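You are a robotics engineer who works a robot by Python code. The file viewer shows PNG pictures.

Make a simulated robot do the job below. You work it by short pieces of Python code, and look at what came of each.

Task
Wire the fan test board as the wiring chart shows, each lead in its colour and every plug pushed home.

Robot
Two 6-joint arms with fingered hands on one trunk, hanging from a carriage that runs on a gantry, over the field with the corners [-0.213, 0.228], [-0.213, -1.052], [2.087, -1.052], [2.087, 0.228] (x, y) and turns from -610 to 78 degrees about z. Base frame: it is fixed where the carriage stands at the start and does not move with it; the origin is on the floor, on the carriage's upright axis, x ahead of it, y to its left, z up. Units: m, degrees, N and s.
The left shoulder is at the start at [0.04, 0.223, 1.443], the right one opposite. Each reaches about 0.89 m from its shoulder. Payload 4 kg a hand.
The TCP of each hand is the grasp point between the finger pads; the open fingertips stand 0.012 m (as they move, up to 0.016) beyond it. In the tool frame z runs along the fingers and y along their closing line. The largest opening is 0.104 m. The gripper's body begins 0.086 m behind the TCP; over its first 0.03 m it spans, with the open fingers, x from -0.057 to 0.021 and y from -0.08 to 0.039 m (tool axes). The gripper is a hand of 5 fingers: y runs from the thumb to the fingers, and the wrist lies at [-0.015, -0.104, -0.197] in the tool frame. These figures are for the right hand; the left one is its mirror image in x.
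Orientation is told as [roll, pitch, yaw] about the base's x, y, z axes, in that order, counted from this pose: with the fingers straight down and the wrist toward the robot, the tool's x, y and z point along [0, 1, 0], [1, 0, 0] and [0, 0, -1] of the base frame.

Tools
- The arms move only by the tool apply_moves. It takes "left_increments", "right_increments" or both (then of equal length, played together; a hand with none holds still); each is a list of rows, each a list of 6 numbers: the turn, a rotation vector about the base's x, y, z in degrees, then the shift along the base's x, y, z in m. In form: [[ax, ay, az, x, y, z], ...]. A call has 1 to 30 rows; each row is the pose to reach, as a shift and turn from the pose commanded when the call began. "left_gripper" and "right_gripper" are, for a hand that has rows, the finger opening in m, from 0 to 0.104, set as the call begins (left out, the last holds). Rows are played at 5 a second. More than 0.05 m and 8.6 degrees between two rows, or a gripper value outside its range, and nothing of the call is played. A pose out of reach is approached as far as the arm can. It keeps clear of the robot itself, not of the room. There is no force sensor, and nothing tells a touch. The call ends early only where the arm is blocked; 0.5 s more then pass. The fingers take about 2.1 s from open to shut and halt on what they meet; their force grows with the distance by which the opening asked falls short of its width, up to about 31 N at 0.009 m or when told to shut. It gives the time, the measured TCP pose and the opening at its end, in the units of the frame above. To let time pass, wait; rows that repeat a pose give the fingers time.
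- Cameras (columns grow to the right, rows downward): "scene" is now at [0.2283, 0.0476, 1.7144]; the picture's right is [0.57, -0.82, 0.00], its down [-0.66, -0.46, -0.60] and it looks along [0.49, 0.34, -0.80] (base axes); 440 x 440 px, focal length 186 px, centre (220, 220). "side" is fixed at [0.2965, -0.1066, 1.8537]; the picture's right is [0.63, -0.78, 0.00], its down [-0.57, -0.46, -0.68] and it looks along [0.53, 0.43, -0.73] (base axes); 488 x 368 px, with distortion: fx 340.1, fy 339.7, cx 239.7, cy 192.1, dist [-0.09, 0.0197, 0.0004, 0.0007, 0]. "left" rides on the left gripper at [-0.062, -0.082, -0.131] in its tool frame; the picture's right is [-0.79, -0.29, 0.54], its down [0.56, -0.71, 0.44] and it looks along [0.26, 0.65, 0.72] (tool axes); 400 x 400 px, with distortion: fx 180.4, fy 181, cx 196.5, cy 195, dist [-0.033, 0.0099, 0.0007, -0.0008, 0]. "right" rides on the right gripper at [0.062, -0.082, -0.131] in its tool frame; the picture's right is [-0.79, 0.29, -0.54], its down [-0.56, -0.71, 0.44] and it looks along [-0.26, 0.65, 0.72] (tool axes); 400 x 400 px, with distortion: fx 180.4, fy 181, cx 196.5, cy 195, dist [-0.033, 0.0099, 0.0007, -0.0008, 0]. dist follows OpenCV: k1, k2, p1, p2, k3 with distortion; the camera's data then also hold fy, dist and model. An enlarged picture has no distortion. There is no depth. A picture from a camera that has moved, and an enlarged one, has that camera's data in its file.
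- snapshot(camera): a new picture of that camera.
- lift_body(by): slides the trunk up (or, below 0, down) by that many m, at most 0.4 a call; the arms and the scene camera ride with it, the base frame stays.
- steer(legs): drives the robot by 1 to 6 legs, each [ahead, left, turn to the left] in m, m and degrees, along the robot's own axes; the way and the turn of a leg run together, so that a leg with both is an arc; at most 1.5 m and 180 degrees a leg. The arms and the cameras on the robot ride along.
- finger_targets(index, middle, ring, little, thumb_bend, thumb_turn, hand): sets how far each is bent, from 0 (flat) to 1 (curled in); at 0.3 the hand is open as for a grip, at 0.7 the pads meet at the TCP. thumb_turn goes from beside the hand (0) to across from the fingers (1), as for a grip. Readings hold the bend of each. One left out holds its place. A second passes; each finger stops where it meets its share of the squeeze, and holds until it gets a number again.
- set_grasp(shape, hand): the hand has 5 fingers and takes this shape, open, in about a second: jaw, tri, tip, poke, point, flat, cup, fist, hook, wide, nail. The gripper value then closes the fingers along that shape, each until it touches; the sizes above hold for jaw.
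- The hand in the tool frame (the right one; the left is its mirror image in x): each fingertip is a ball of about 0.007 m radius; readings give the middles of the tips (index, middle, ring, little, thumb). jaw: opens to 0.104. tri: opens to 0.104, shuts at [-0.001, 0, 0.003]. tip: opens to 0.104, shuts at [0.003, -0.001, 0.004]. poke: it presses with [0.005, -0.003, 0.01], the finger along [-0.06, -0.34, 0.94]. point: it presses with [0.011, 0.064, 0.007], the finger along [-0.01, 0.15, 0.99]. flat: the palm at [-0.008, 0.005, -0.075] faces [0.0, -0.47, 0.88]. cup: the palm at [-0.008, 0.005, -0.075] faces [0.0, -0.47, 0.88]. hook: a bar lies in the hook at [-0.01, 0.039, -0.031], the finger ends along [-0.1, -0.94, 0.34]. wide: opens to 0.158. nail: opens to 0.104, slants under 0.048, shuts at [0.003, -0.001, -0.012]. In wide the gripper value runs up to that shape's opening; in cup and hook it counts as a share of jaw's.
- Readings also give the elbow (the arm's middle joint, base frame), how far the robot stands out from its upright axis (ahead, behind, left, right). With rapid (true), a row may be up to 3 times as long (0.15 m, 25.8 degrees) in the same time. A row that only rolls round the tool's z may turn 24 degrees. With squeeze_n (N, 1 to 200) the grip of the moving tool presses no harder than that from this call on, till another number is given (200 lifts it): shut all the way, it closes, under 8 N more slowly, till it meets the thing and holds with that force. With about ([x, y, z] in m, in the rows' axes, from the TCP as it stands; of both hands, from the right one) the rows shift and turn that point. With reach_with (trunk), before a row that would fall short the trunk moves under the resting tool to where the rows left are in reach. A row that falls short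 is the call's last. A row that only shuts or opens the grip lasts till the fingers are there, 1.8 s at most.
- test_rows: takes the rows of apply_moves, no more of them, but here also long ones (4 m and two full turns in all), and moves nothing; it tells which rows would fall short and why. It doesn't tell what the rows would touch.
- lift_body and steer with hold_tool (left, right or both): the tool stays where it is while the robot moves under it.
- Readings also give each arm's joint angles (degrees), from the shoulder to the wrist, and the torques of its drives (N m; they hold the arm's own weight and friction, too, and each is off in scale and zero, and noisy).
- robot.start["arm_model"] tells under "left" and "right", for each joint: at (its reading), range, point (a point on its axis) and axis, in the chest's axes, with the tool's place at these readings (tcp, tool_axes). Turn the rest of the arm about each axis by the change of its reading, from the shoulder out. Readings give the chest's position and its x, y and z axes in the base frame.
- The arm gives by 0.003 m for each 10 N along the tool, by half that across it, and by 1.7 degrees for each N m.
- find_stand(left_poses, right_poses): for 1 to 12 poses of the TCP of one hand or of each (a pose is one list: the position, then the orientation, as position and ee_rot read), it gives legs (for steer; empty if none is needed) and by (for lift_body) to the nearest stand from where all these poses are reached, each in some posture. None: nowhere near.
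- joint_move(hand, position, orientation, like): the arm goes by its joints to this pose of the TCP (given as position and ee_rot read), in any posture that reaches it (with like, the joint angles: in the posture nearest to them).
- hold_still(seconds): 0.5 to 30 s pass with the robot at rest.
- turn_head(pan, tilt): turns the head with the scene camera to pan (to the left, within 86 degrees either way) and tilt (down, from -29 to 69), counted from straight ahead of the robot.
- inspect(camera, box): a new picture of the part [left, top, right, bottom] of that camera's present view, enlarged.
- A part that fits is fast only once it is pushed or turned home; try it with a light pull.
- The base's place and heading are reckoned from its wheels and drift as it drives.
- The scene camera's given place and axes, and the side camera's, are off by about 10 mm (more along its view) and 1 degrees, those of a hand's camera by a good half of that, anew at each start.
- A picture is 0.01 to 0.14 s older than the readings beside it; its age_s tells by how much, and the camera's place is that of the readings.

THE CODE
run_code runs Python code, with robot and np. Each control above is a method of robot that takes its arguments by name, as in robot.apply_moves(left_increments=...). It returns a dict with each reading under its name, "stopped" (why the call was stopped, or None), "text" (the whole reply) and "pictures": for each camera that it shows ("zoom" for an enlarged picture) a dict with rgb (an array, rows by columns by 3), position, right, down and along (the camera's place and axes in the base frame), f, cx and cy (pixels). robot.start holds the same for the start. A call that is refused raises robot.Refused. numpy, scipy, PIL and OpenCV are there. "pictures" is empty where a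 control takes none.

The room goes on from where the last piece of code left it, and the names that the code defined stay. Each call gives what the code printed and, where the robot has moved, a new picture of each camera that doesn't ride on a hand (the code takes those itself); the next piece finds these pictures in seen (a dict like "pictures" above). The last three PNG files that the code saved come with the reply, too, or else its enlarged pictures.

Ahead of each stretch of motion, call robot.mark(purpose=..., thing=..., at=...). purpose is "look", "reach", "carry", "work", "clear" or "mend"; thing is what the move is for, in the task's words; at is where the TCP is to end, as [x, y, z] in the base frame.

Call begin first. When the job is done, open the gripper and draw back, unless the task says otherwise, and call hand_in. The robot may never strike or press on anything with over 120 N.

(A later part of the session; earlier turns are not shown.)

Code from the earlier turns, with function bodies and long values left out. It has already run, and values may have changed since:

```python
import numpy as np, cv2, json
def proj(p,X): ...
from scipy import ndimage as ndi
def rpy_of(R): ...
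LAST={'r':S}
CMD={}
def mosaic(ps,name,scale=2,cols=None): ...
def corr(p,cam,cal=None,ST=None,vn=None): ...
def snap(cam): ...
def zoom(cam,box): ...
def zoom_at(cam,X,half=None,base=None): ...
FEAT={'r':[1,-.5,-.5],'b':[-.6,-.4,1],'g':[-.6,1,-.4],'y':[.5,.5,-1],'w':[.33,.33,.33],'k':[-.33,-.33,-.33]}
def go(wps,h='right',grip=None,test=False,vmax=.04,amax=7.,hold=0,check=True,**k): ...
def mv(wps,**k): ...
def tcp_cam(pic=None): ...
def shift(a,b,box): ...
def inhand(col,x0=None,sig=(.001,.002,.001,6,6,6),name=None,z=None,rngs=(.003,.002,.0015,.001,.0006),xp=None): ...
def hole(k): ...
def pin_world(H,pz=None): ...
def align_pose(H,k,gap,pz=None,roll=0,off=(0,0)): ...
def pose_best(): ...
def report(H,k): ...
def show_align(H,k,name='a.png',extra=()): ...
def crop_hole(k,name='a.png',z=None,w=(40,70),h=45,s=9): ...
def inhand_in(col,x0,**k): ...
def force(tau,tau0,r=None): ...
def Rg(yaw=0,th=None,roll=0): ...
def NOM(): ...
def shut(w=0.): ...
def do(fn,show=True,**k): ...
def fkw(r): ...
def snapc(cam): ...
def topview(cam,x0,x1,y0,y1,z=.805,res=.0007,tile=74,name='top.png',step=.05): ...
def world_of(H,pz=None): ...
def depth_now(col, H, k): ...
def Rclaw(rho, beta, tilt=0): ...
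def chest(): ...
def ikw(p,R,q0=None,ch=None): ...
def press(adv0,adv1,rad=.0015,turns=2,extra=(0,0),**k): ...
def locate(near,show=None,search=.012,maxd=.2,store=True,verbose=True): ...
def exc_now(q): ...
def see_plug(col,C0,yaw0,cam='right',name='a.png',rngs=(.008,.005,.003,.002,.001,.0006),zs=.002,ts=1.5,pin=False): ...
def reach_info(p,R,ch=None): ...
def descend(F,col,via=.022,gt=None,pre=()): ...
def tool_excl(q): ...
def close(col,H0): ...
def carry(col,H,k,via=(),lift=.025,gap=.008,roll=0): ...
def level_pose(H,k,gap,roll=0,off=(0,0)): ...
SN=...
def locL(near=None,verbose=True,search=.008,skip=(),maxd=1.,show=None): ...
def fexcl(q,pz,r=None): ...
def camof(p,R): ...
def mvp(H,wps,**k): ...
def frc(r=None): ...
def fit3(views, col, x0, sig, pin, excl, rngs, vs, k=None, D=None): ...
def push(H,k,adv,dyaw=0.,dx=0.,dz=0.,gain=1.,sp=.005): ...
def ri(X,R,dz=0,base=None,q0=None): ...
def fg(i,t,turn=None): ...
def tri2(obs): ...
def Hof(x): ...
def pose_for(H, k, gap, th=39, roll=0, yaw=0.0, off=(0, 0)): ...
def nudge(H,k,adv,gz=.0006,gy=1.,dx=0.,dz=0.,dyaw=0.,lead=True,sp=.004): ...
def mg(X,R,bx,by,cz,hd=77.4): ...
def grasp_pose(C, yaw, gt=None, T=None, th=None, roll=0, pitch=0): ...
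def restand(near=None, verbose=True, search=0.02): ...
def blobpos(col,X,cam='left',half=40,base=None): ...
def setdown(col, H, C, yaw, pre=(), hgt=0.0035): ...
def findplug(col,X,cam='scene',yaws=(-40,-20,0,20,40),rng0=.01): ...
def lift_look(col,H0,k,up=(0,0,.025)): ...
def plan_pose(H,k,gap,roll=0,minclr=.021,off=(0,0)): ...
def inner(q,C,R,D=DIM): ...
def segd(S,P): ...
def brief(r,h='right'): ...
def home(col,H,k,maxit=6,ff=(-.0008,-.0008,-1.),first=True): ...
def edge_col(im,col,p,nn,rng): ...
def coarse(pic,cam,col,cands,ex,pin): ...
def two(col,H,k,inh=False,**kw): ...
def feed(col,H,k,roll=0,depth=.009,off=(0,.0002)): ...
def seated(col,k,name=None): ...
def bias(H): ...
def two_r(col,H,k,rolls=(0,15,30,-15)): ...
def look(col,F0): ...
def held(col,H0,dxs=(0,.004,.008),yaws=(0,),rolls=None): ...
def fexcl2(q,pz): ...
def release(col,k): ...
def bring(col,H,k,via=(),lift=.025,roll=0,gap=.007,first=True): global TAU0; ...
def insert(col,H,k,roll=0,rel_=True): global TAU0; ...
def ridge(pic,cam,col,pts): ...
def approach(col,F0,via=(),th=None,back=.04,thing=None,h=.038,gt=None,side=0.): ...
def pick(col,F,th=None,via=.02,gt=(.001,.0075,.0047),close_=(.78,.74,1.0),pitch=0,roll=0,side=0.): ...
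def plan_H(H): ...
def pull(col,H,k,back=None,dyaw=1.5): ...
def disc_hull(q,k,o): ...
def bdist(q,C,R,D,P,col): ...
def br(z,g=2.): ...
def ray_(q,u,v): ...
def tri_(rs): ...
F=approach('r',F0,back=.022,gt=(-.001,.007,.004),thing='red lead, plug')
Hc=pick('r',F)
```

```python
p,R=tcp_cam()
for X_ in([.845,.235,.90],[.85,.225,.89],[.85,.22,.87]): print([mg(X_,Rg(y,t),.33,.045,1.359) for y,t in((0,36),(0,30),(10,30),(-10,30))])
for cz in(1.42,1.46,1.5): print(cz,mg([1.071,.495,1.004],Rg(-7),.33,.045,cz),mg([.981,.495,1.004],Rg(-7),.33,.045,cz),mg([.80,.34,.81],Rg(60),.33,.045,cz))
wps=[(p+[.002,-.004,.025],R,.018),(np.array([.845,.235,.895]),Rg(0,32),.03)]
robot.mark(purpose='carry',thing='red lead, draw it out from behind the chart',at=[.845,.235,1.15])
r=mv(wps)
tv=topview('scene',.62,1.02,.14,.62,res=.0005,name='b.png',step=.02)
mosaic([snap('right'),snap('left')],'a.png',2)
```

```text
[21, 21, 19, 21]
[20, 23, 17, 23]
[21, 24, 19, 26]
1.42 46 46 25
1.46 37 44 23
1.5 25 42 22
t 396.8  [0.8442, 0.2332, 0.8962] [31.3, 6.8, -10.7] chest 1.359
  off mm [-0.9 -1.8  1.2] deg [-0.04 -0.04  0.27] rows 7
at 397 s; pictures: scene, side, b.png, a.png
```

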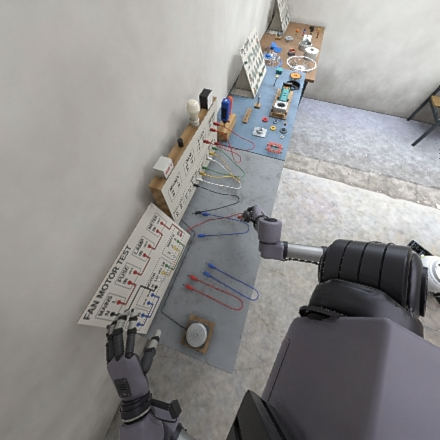

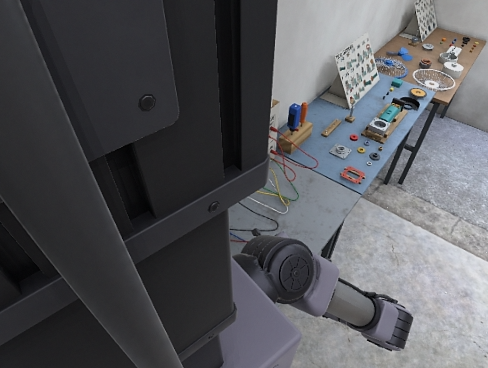

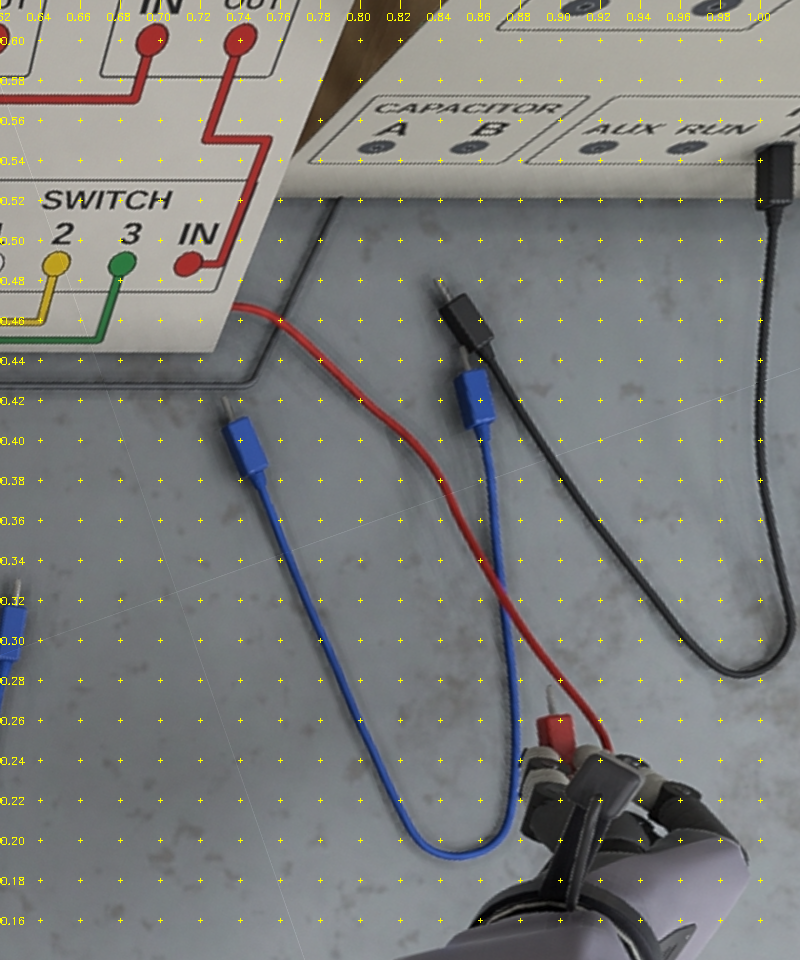

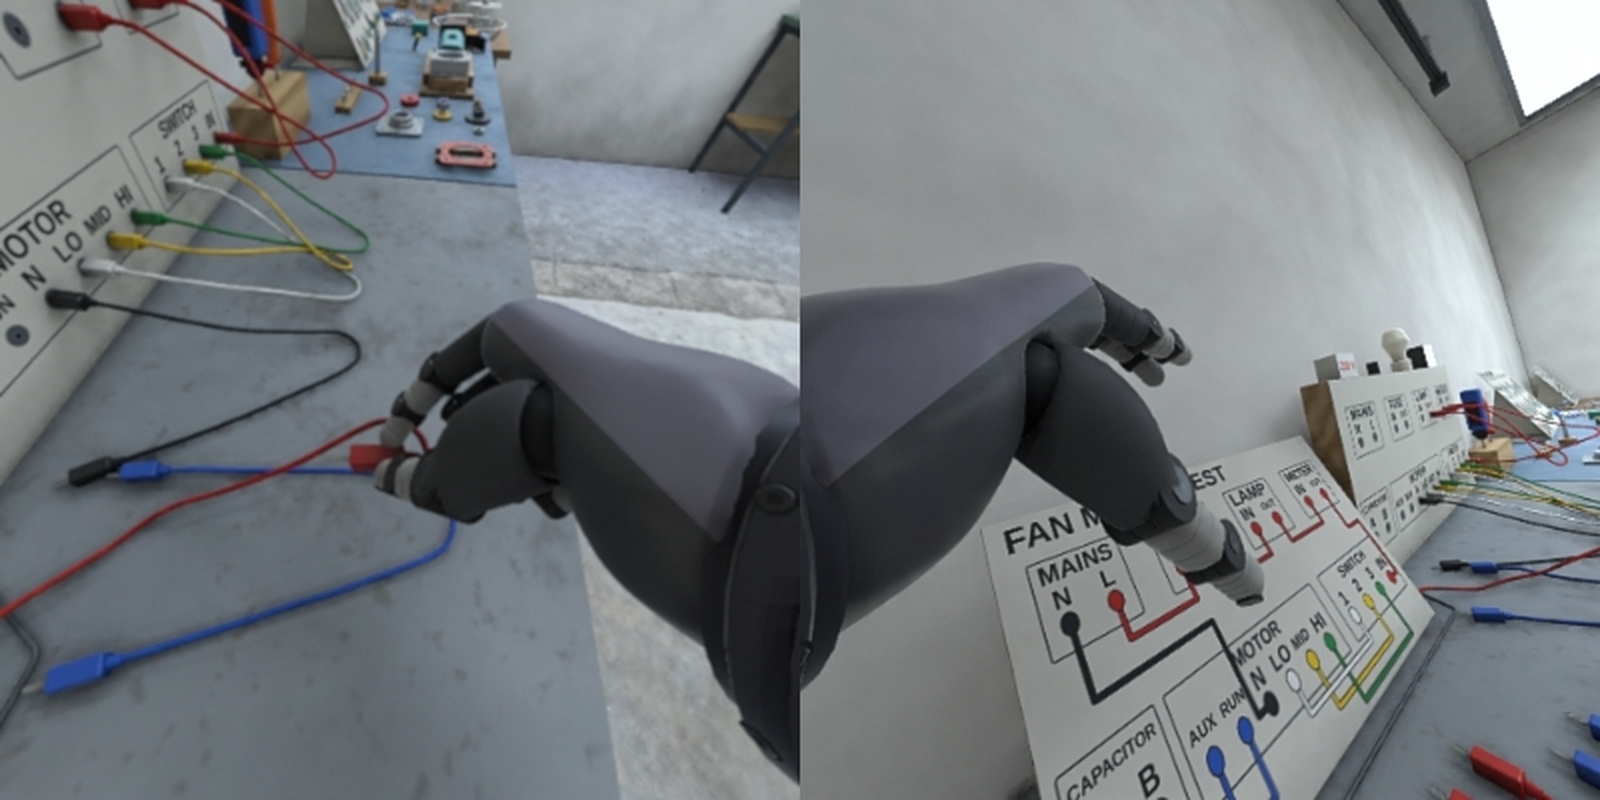

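```python
r=do('lift_body',show=False,by=.16);print(r['stopped'],r['time'],tcp_cam()[0].round(3),chest())
tv=topview('scene',.62,1.02,.14,.62,res=.0005,name='b.png',step=.02)
z1=zoom_at('right',np.array([.73,.48,.81]),half=50)
mosaic([snap('right'),br(z1,1.4)],'a.png',2)
```

```text
None 399.3 [0.846 0.234 1.057] (array([0.32985371, 0.0466481 , 1.5179    ]), 77.2)
at 400 s; pictures: scene, side, b.png, a.png
```

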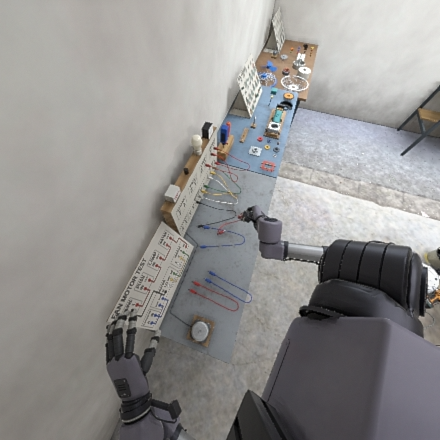

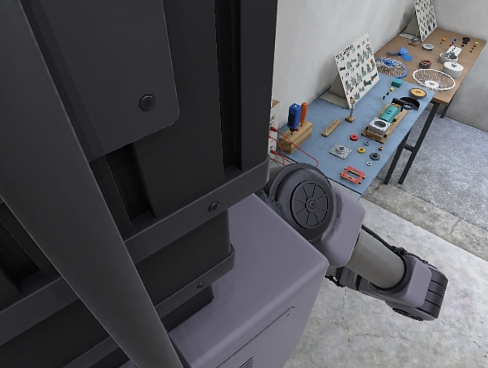

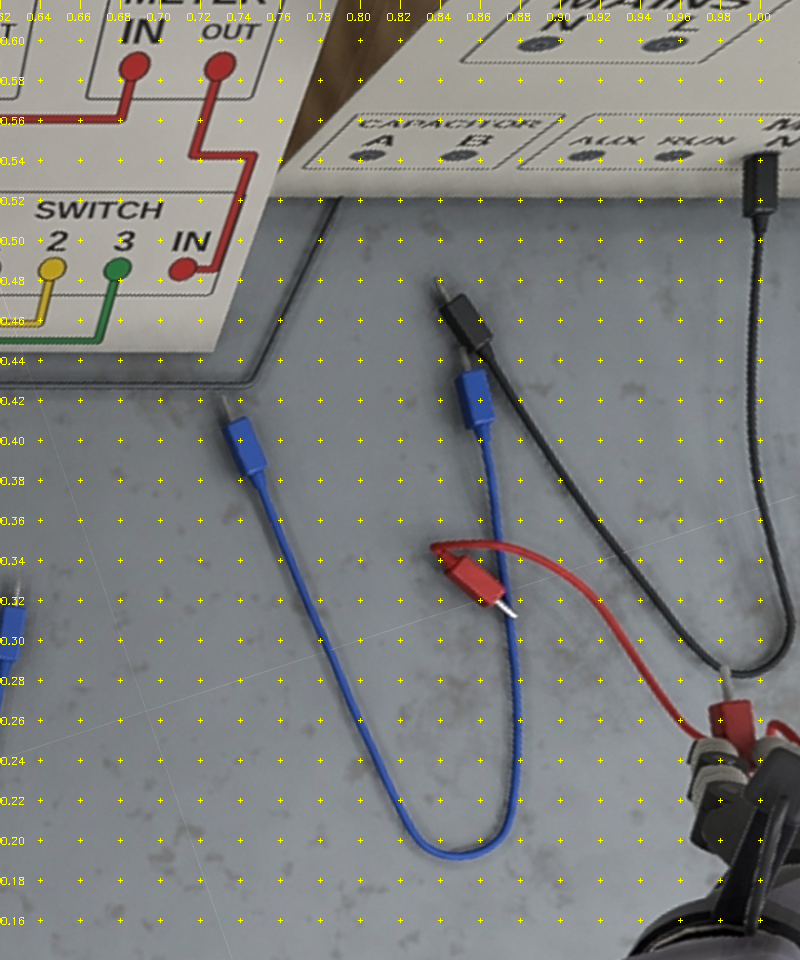

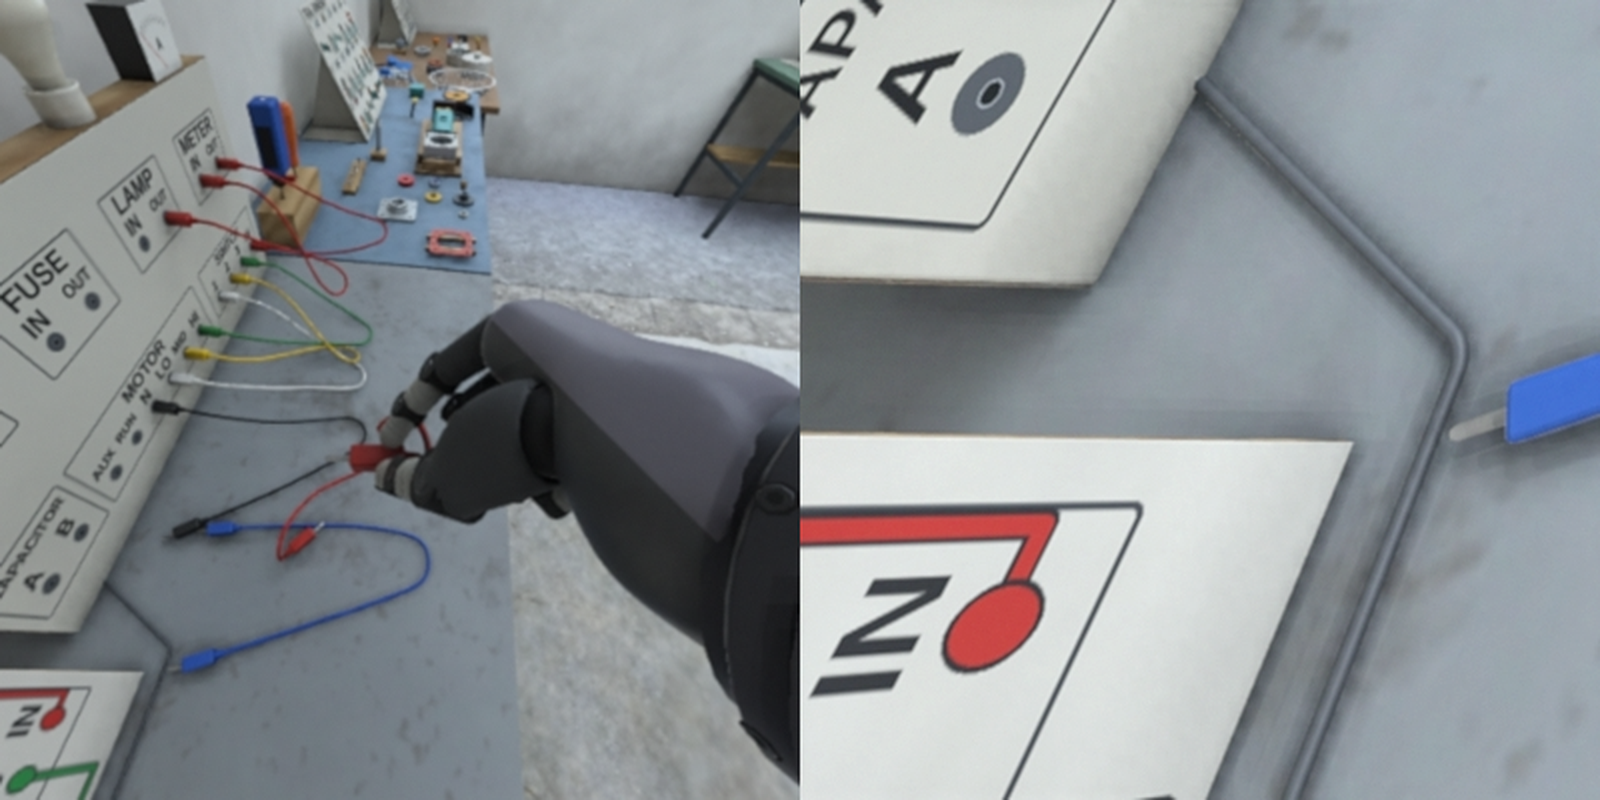

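```python
b=locL(verbose=False)
za=zoom_at('left',np.array([.85,.30,.93]),half=70);zb=zoom_at('right',np.array([.84,.33,.82]));zc=zoom_at('scene',np.array([.85,.30,.9]));zd=zoom_at('left',np.array([.85,.33,.82]))
mosaic([br(za,1.3),br(zb,1.3),br(zc,1.2),br(zd,1.3)],'a.png',2,2)
```

```text
at 400 s; pictures: a.png
```

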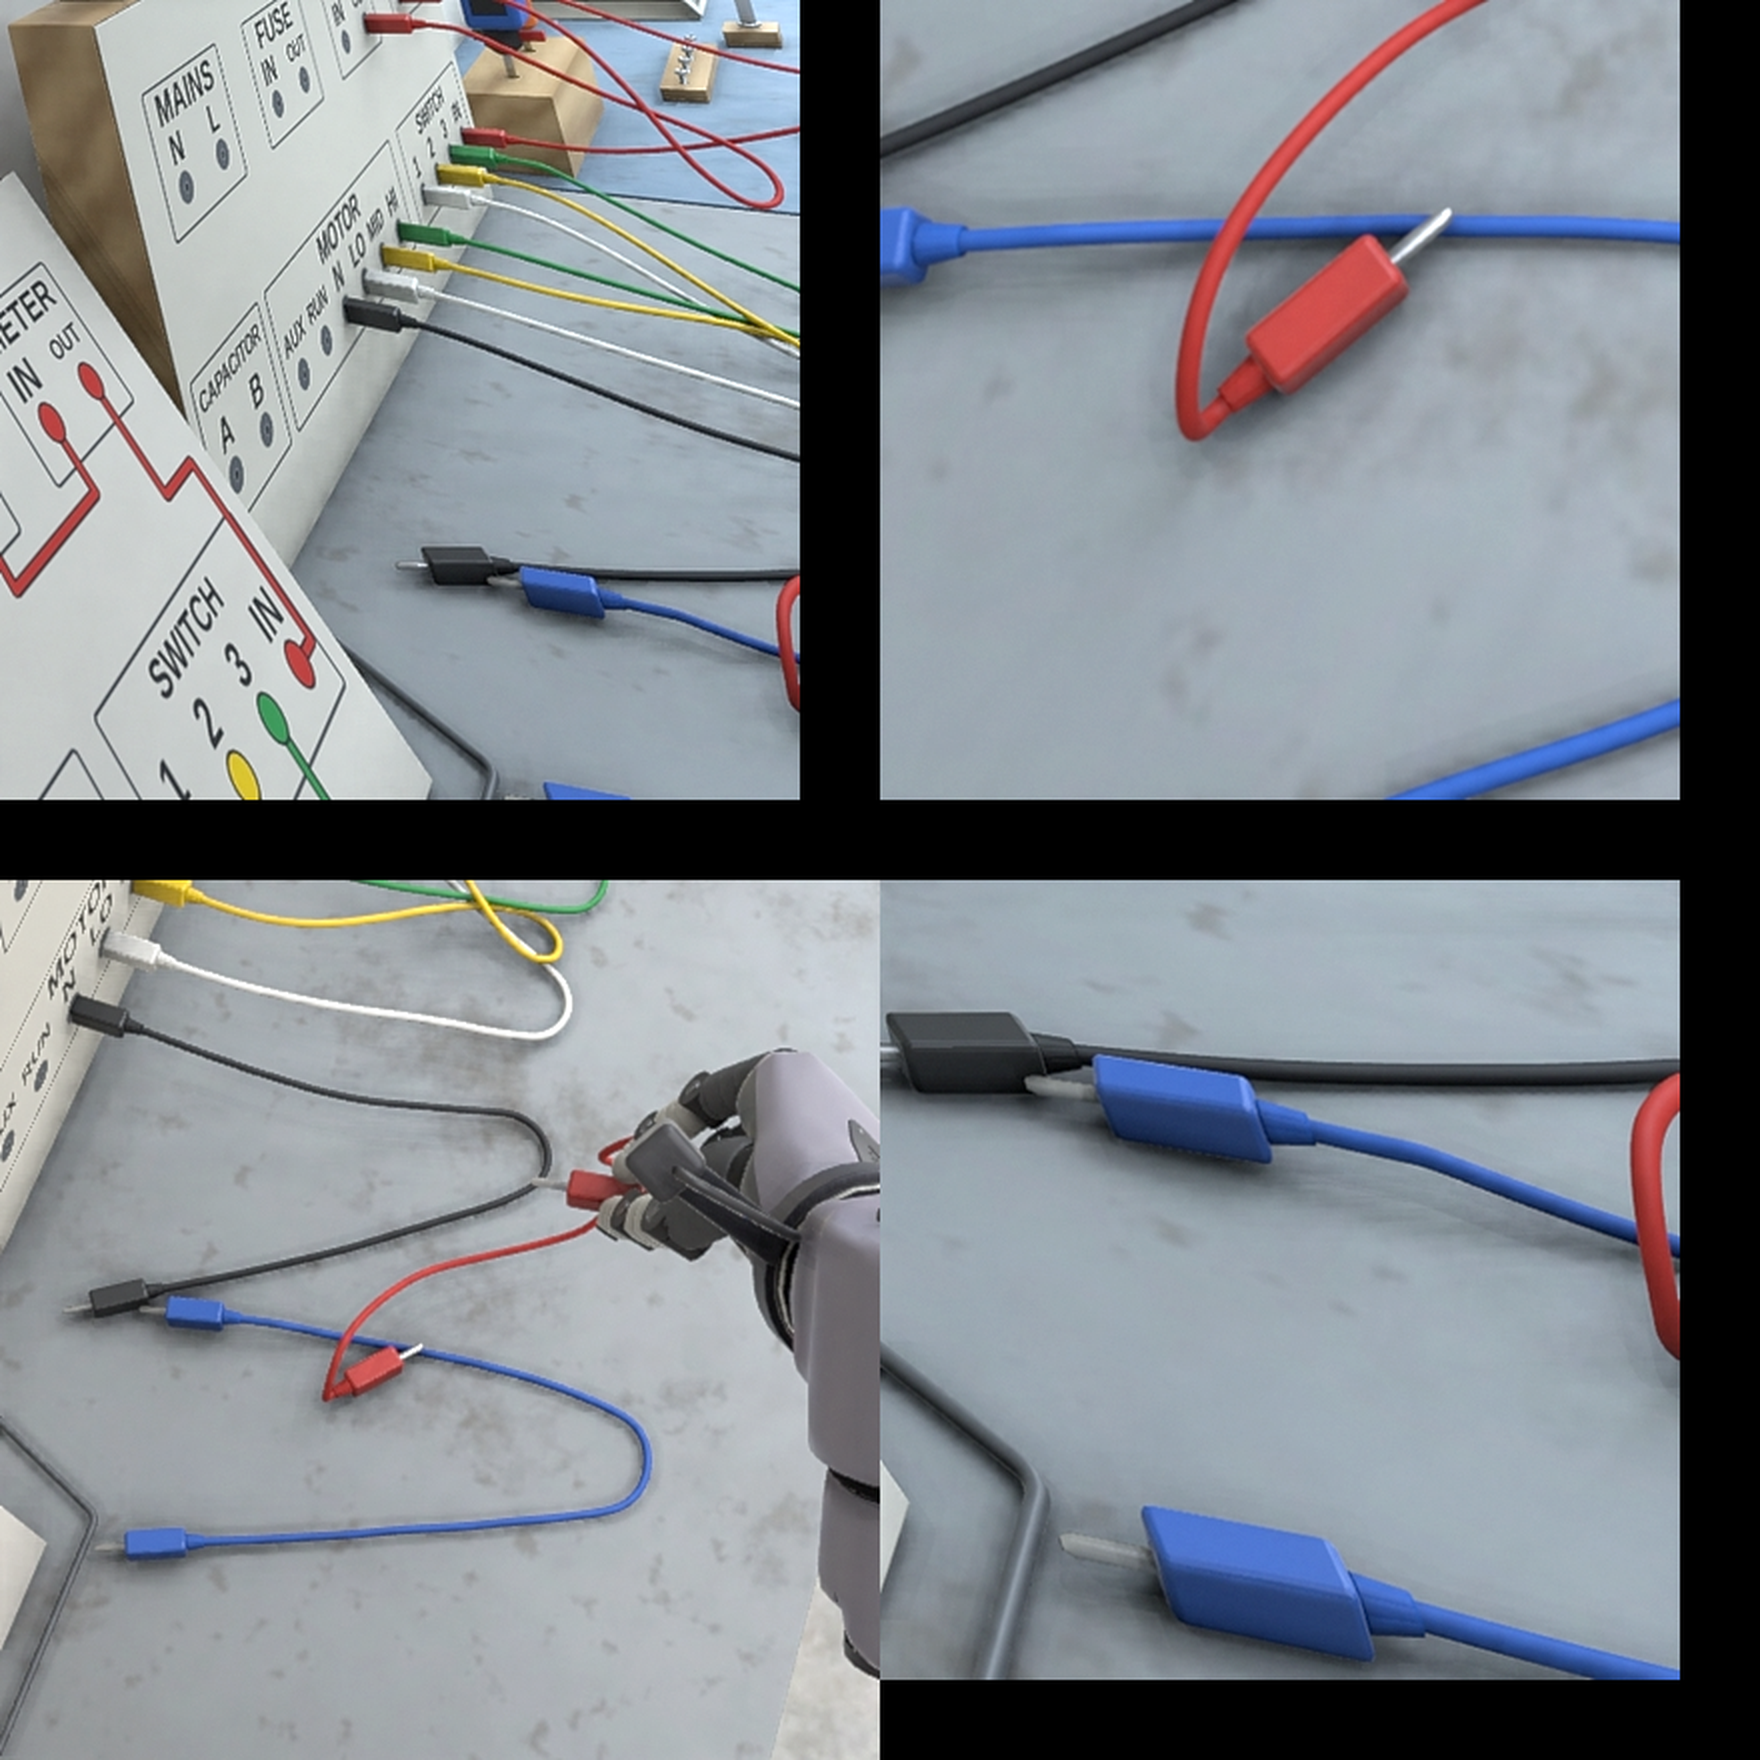

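```python
qb,qc=corr(zb,'right'),corr(zc,'scene');print(np.asarray(zc['rgb']).shape)
for nm,(a,b) in dict(tip=((1448,212),(420,1347)),kink=((1195,432),(328,1396)),centre=((1328,312),(376,1370))).items():
    X,e=tri_([ray_(qb,(a[0]-880)/2,a[1]/2),ray_(qc,b[0]/2,(b[1]-880)/2)]);print(nm,X.round(4),e)
# cord: match right-camera centreline to scene centreline
zr=zoom('right',[120,190,230,300]);qr=corr(zr,'right')
sc_pts=np.array([(328,1396),(333,1370),(342,1342),(360,1315),(390,1288),(425,1271),(470,1260),(520,1250),(560,1239),(593,1224)],float)
im=np.asarray(zr['rgb']).astype(float);m=(im[...,0]-im[...,1:].mean(2))
for u,v in sc_pts:
    o,d=ray_(qc,u/2,(v-880)/2);ts=np.linspace(.6,1.2,1200);P_=o+ts[:,None]*d;P_=P_[(P_[:,2]>.8)&(P_[:,2]<1.08)];uv=proj(qr,P_);s=ndi.map_coordinates(m,[uv[:,1],uv[:,0]],order=1)
    lab,nl=ndi.label(s>35);print((u,v),[P_[lab==i+1].mean(0).round(3).tolist() for i in range(nl)])
mosaic([br(zr,1.3)],'a.png',2)
```

```text
(440, 440, 3)
tip [0.879  0.313  0.7996] [np.float64(0.0), np.float64(0.0)]
kink [0.8331 0.3444 0.8169] [np.float64(0.1), np.float64(0.1)]
centre [0.8564 0.3283 0.8095] [np.float64(0.2), np.float64(0.2)]
(np.float64(328.0), np.float64(1396.0)) [[0.836, 0.345, 0.81]]
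(np.float64(333.0), np.float64(1370.0)) [[0.841, 0.345, 0.829]]
(np.float64(342.0), np.float64(1342.0)) [[0.857, 0.346, 0.827]]
(np.float64(360.0), np.float64(1315.0)) [[0.875, 0.343, 0.823]]
(np.float64(390.0), np.float64(1288.0)) [[0.894, 0.334, 0.823]]
(np.float64(425.0), np.float64(1271.0)) [[0.887, 0.316, 0.866]]
(np.float64(470.0), np.float64(1260.0)) [[0.816, 0.284, 1.035], [0.919, 0.302, 0.826]]
(np.float64(520.0), np.float64(1250.0)) [[0.808, 0.265, 1.071], [0.934, 0.281, 0.822]]
(np.float64(560.0), np.float64(1239.0)) [[0.944, 0.264, 0.826]]
(np.float64(593.0), np.float64(1224.0)) [[0.952, 0.251, 0.837]]
at 400 s; pictures: a.png
```

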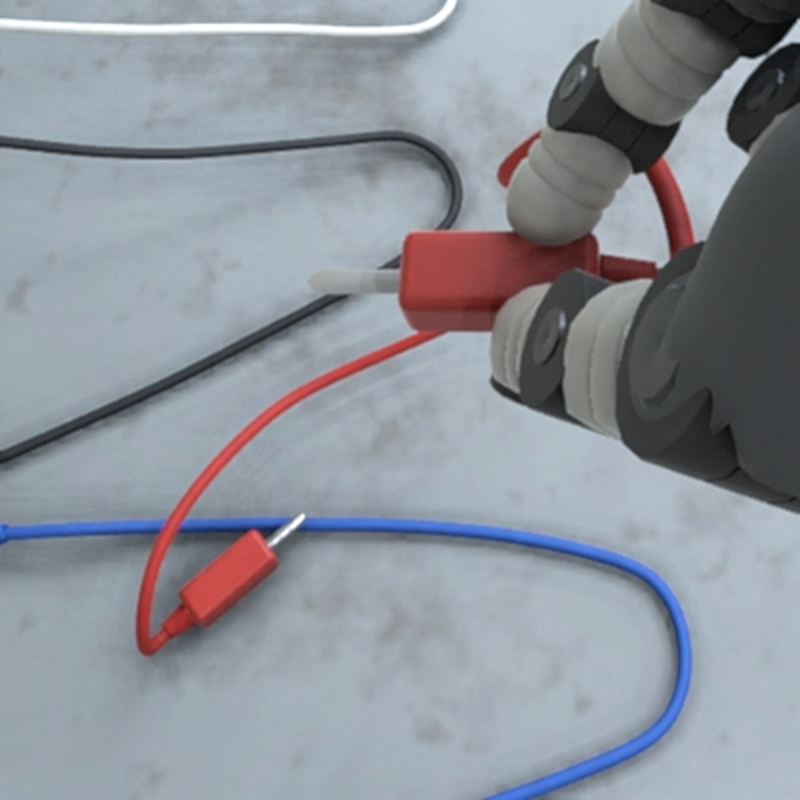

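```python
Hc=held('r',Hc,dxs=(0,.003))
pa,Ra,th,clr=plan_pose(plan_H(Hc),'FO',.007);print(pa,th,clr,rpy_of(Ra))
robot.mark(purpose='carry',thing='red lead, plug to %s'%SN['FO'],at=pa.round(3).tolist())
r=mv([(np.array([.945,.32,1.05]),Ra,.035),(np.array([.975,.40,1.025]),Ra,.03)])
tv=topview('scene',.70,1.10,.14,.56,res=.0005,name='b.png',step=.02)
za=zoom_at('left',np.array([.90,.38,.90]),half=70)
mosaic([snap('right'),br(za,1.3)],'a.png',2)
```

```text
held [ 5.9  2.6 -8.5] [ 5.2  0.2 -5.1] [(62, 44, 0.02)]
[0.98283703 0.48012552 1.00688018] 36.25 0.02557464743049613 [ 35.54344321   7.64389472 -15.75780327]
t 401.9  [0.9718, 0.401, 1.0243] [35.1, 7.7, -15.9] chest 1.518
  off mm [-2.9  0.8 -0.7] deg [-0.41  0.17 -0.2 ] rows 9
at 402 s; pictures: scene, side, b.png, a.png
```

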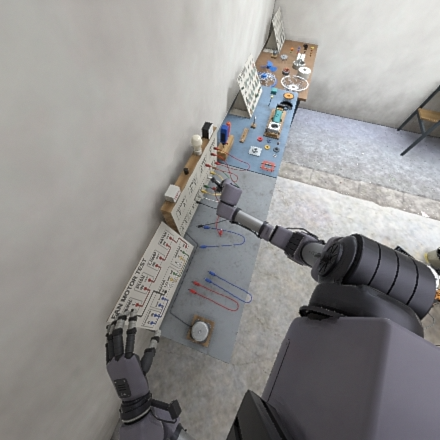

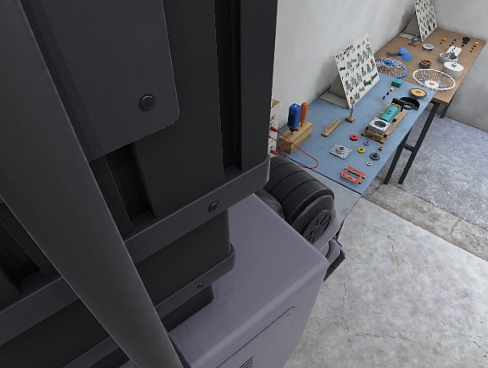

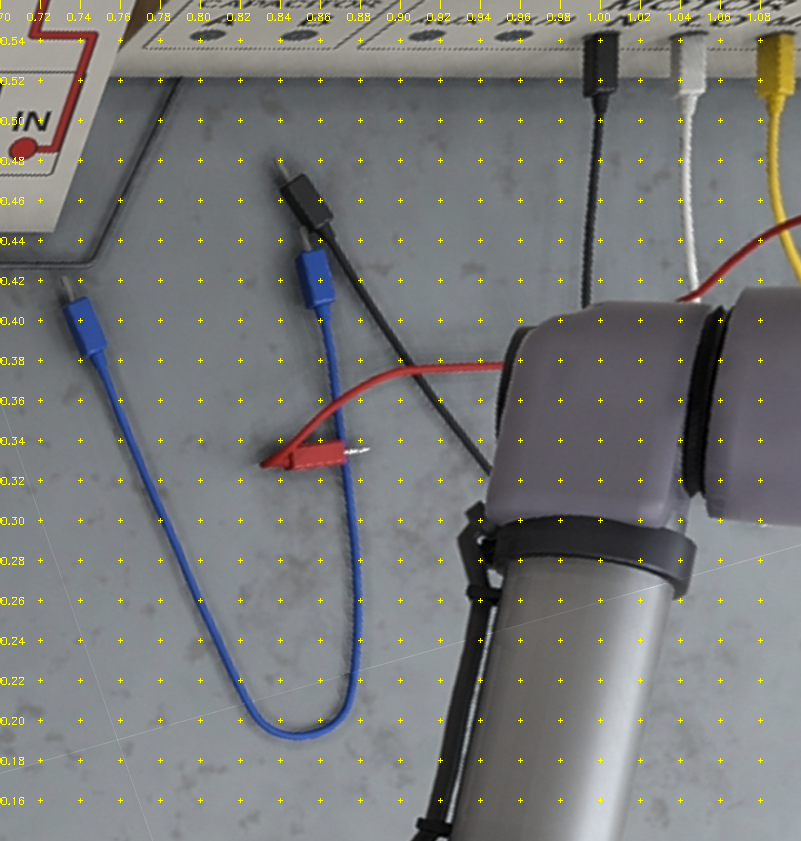

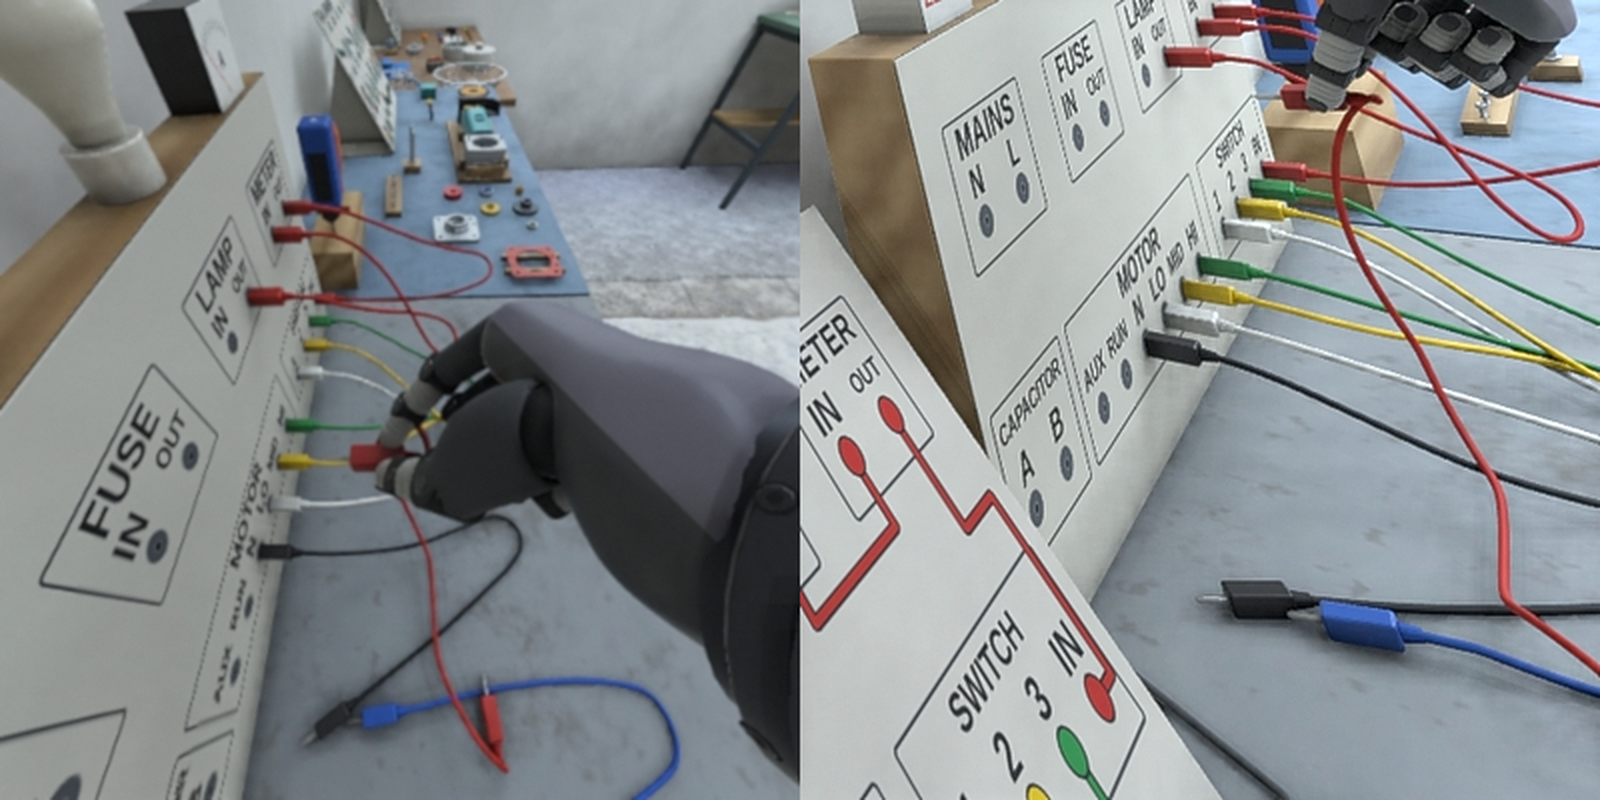

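```python
for cz in(1.518,1.42,1.36):
    print(cz,[(y,[mg([.85,.333,.812],Rg(y,t),.33,.045,cz) for t in(36,25)]) for y in(-100,-85,-70,-55)])
zr=zoom_at('right',np.array([.86,.35,.83]),half=45);zs=zoom_at('scene',np.array([.87,.35,.83]));zl=zoom_at('left',np.array([.86,.35,.85]),half=45)
Ft=None
for y in(-100,-85,-70):
    G=fit3([(zr,'right'),(zs,'scene')],'r',np.r_[.858,.333,.807,y,0,0],(.02,.02,.004,25,8,15),False,None,(.008,.005,.003,.002,.001),[.0002,.002])
    if Ft is None or G['score']>Ft['score']: Ft=G
print(Ft['x'].round(4),Ft['rr'])
mosaic([br(zr,1.3),br(zs,1.2),br(zl,1.3),Ft['vis'][0]],'a.png',2,2)
```

```text
1.518 [(-100, [-1, -1]), (-85, [-1, -1]), (-70, [-1, -1]), (-55, [-1, -1])]
1.42 [(-100, [-1, -1]), (-85, [-1, -1]), (-70, [-1, 2]), (-55, [4, 14])]
1.36 [(-100, [-1, -1]), (-85, [-1, -1]), (-70, [0, 8]), (-55, [12, 17])]
[  0.8567   0.3313   0.8022 -83.3139  -4.0307  -5.8117] [(153, 0, 0.04), (64, 0, 0.36)]
at 402 s; pictures: a.png
```

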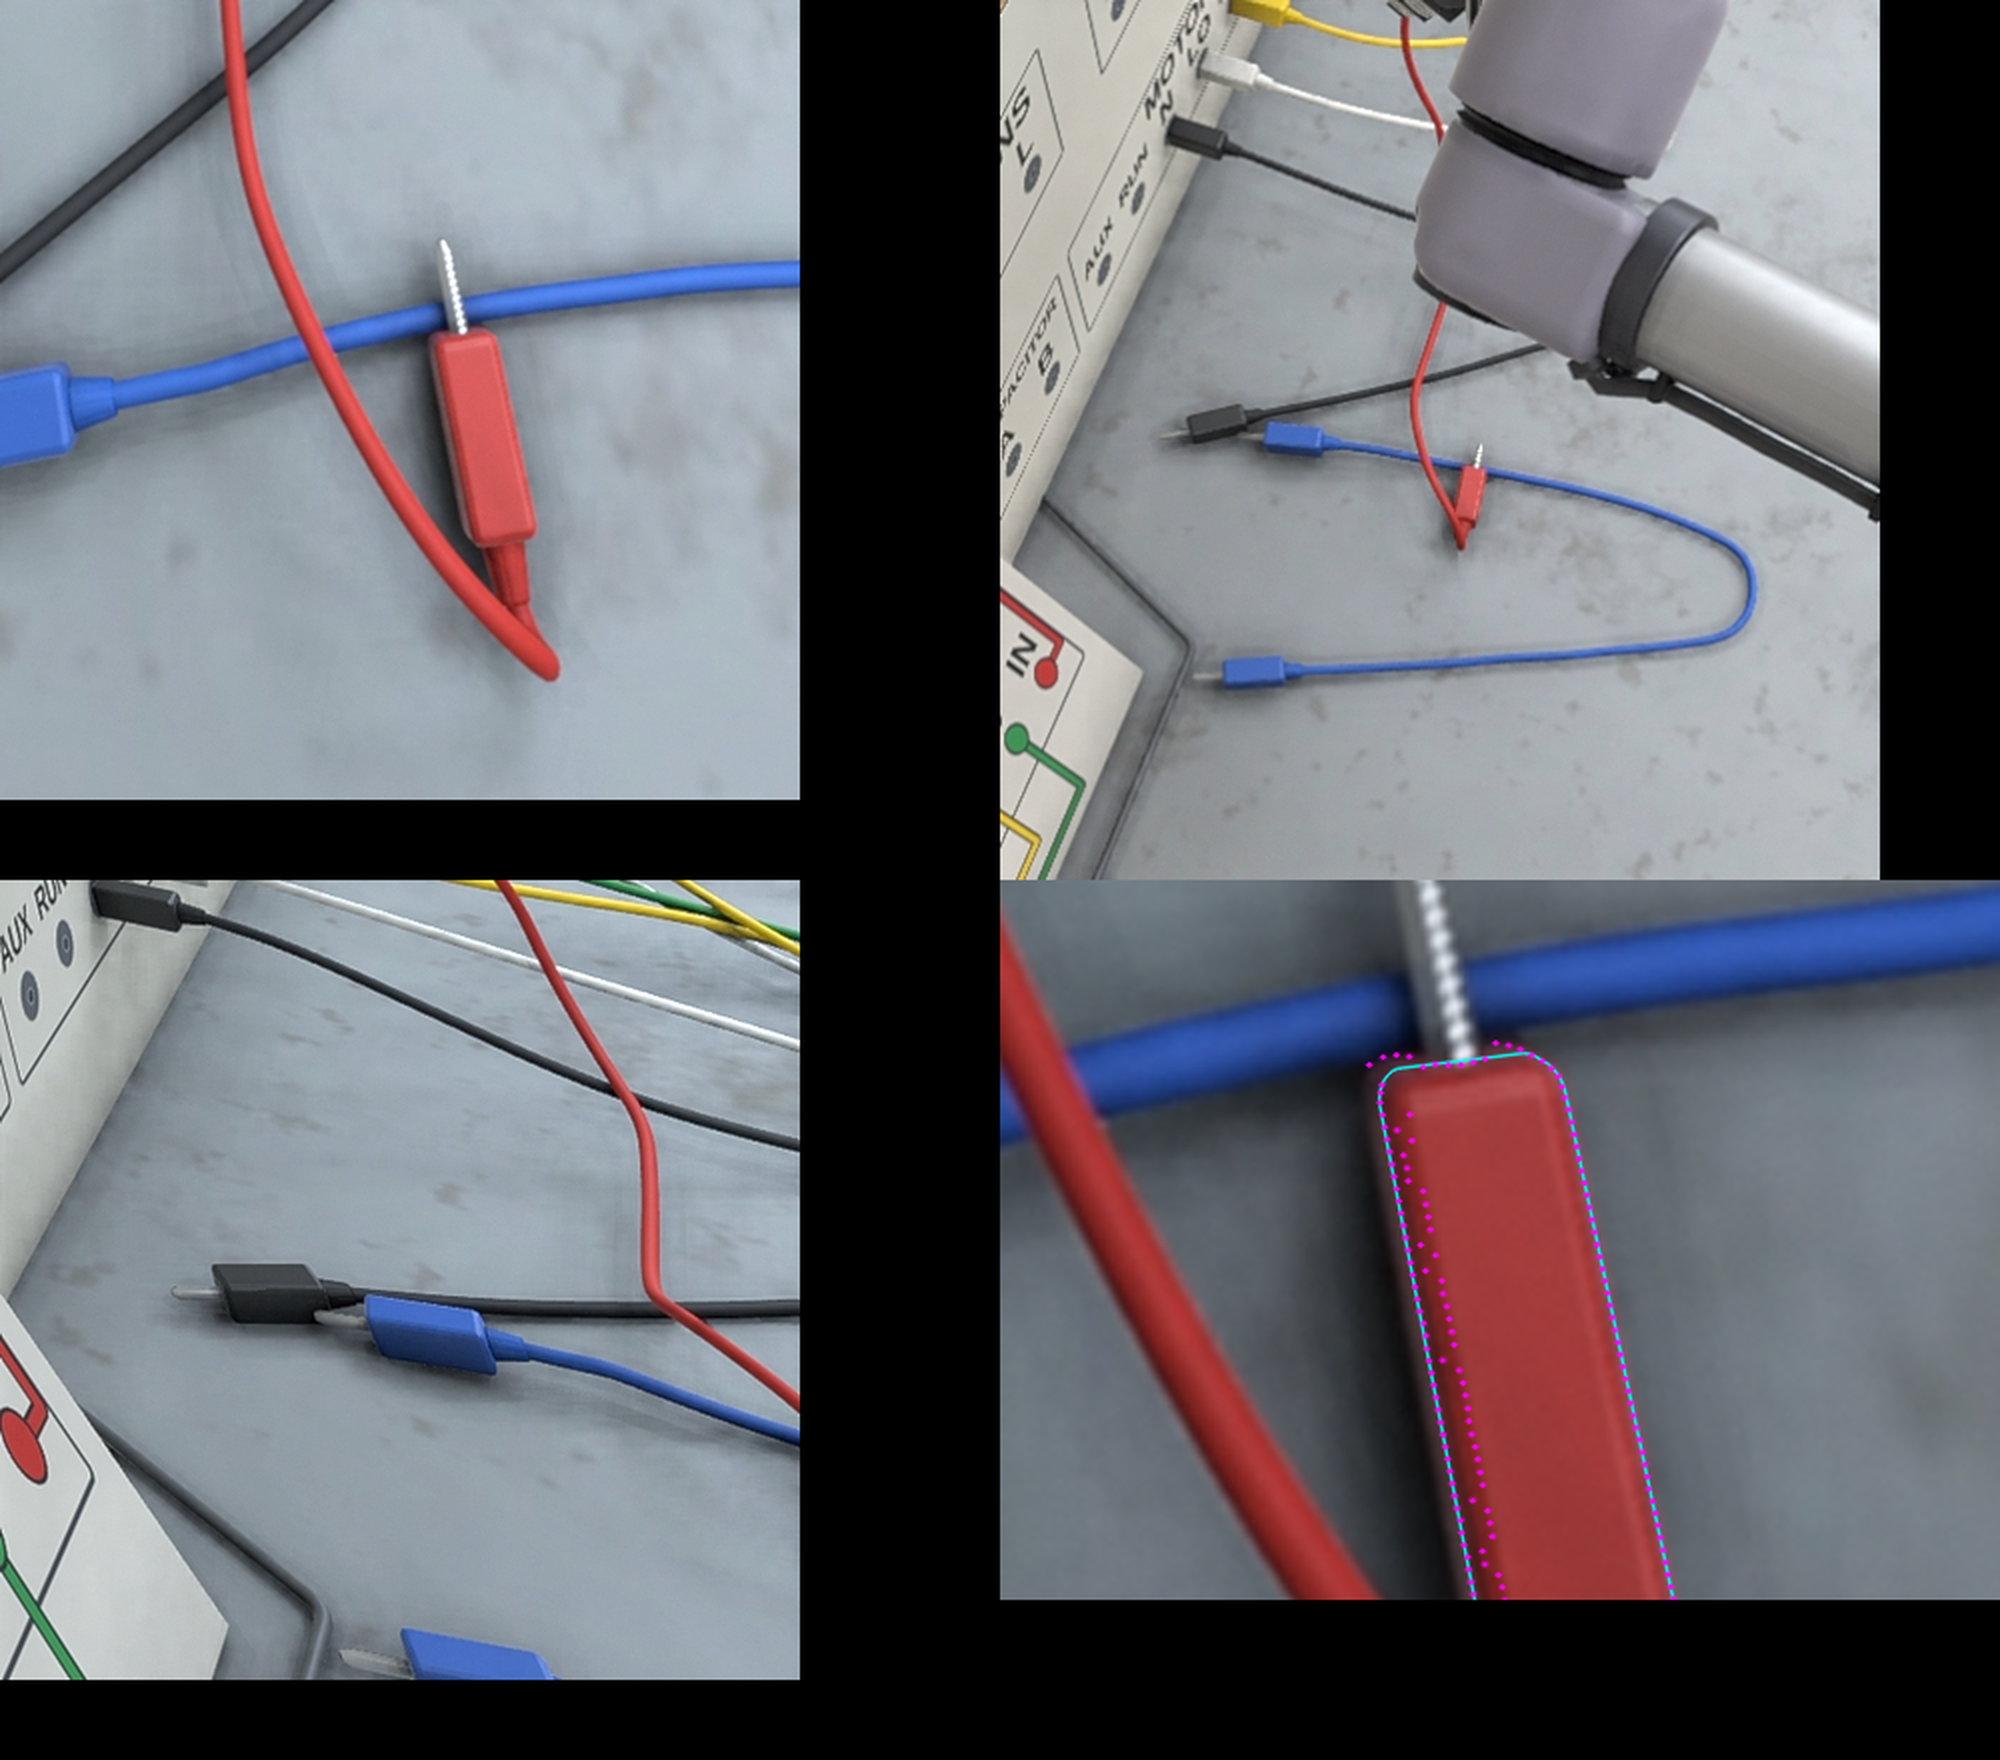

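```python
def cordpts(qa,pts,zb_,camb,zlo=.8,zhi=1.05,col='r'):
    qb_=corr(zb_,camb);im=np.asarray(zb_['rgb']).astype(float);m=im@np.array(FEAT[col]);out=[]
    for u,v in pts:
        o,d=ray_(qa,u,v);ts=np.linspace(.05,1.4,5000);P_=o+ts[:,None]*d;P_=P_[(P_[:,2]>zlo)&(P_[:,2]<zhi)];uv=proj(qb_,P_);s=ndi.map_coordinates(m,[uv[:,1]-.5,uv[:,0]-.5],order=1)
        lab,nl=ndi.label(s>25);print((u,v),[P_[lab==i+1].mean(0).round(3).tolist() for i in range(nl)])
qr=corr(zr,'right');pts=[(552/2,668/2),(520/2,638/2),(480/2,598/2),(440/2,548/2),(400/2,492/2),(360/2,422/2),(320/2,348/2),(280/2,268/2),(250/2,190/2),(236/2,100/2),(232/2,10/2)]
print('scene');cordpts(qr,pts,zs,'scene');print('left');cordpts(qr,pts,zl,'left')
for bx in(.33,.28,.24,.2):
    print(bx,[(y,mg([.85,.333,.812],Rg(y,33),bx,.045,1.36)) for y in(-90,-80,-70,-55,-40,-25)],'LI',mg([1.071,.495,1.004],Rg(-7),bx,.045,1.36),'FO',mg([.981,.495,1.004],Rg(-7),bx,.045,1.36))
mosaic([snap('right')],'a.png',1)
```

```text
scene
(276.0, 334.0) [[0.858, 0.352, 0.958], [0.833, 0.329, 0.833]]
(260.0, 319.0) [[0.858, 0.353, 0.949], [0.834, 0.332, 0.823]]
(240.0, 299.0) [[0.859, 0.355, 0.936], [0.84, 0.339, 0.831]]
(220.0, 274.0) [[0.86, 0.357, 0.92], [0.846, 0.345, 0.832]]
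(200.0, 246.0) [[0.863, 0.359, 0.904], [0.853, 0.351, 0.833]]
(180.0, 211.0) [[0.867, 0.362, 0.881], [0.861, 0.357, 0.834]]
(160.0, 174.0) [[0.871, 0.363, 0.838]]
(140.0, 134.0) [[0.881, 0.369, 0.827]]
(125.0, 95.0) [[0.892, 0.373, 0.816]]
(118.0, 50.0) [[0.906, 0.374, 0.813]]
(116.0, 5.0) [[0.921, 0.375, 0.815]]
left
(276.0, 334.0) [[0.856, 0.35, 0.949]]
(260.0, 319.0) [[0.858, 0.353, 0.948]]
(240.0, 299.0) [[0.861, 0.357, 0.947]]
(220.0, 274.0) [[0.865, 0.36, 0.945], [0.846, 0.345, 0.831]]
(200.0, 246.0) [[0.869, 0.364, 0.943], [0.852, 0.351, 0.831]]
(180.0, 211.0) [[0.874, 0.368, 0.941], [0.867, 0.362, 0.883], [0.861, 0.356, 0.829]]
(160.0, 174.0) [[0.88, 0.372, 0.937], [0.876, 0.368, 0.889], [0.874, 0.366, 0.866], [0.87, 0.362, 0.826]]
(140.0, 134.0) [[0.888, 0.376, 0.934], [0.885, 0.373, 0.898], [0.882, 0.37, 0.846], [0.881, 0.368, 0.821]]
(125.0, 95.0) [[0.895, 0.379, 0.93], [0.895, 0.378, 0.903], [0.892, 0.373, 0.83], [0.892, 0.373, 0.816]]
(118.0, 50.0) [[0.905, 0.38, 0.926], [0.905, 0.378, 0.893], [0.906, 0.375, 0.826], [0.906, 0.374, 0.805]]
(116.0, 5.0) [[0.916, 0.38, 0.921], [0.918, 0.378, 0.874], [0.92, 0.375, 0.828]]
0.33 [(-90, -1), (-80, -1), (-70, 2), (-55, 14), (-40, 25), (-25, 31)] LI 48 FO 37
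0.28 [(-90, -1), (-80, -1), (-70, 3), (-55, 15), (-40, 25), (-25, 35)] LI 42 FO 42
0.24 [(-90, -1), (-80, -1), (-70, 4), (-55, 15), (-40, 25), (-25, 35)] LI 25 FO 48
0.2 [(-90, -1), (-80, -1), (-70, 5), (-55, 16), (-40, 26), (-25, 36)] LI -1 FO 45
at 402 s; pictures: a.png
```

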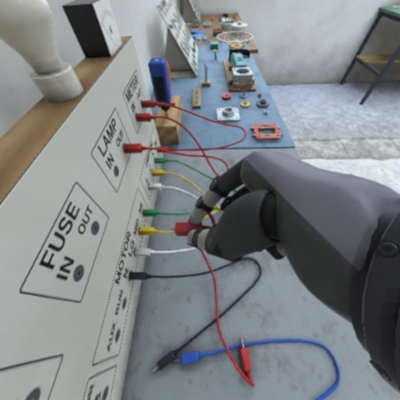

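```python
Hc=held('r',Hc,dxs=(0,.003))
Hc1=bring('r',plan_H(Hc),'FO',first=False)
mosaic(Hc1['vis']+[snap('right')],'a.png',1.3)
```

```text
held [ 6.   2.6 -8.9] [ 5.5  0.5 -5.3] [(66, 44, 0.03)]
th 36.25 clr 25 [ 36.   8. -16.]
t 403.6  [0.9837, 0.4808, 1.0061] [35.7, 7.7, -16.3] chest 1.518
  off mm [ 1.4  0.3 -1. ] deg [ 0.16  0.01 -0.36] rows 5
held [ 5.8  2.5 -9.4] [5.4 2.1 8. ] [(64, 44, 0.05)]
 inhand [ 5.9  2.3 -9. ] [ 4.4 -1.6  0.7] | tip [ 0.8 -5.2 -0. ] GAP 18.7 ang [-1.4 -0.9] sd [0.3 0.5] [(64, 44, 0.07), (60, 28, 0.13)] cam 51 ns 5 F [0. 0. 0.]
 inhand [ 5.9  2.3 -9. ] [ 4.4 -1.8 -0.2] | tip [ 0.9 -5.2 -0.2] GAP 18.7 ang [-1.4 -1.1] sd [0.3 0.5] [(64, 43, 0.07), (57, 29, 0.11)] cam 51 ns 5 F [0. 0. 0.]
at 404 s; pictures: scene, side, a.png
```

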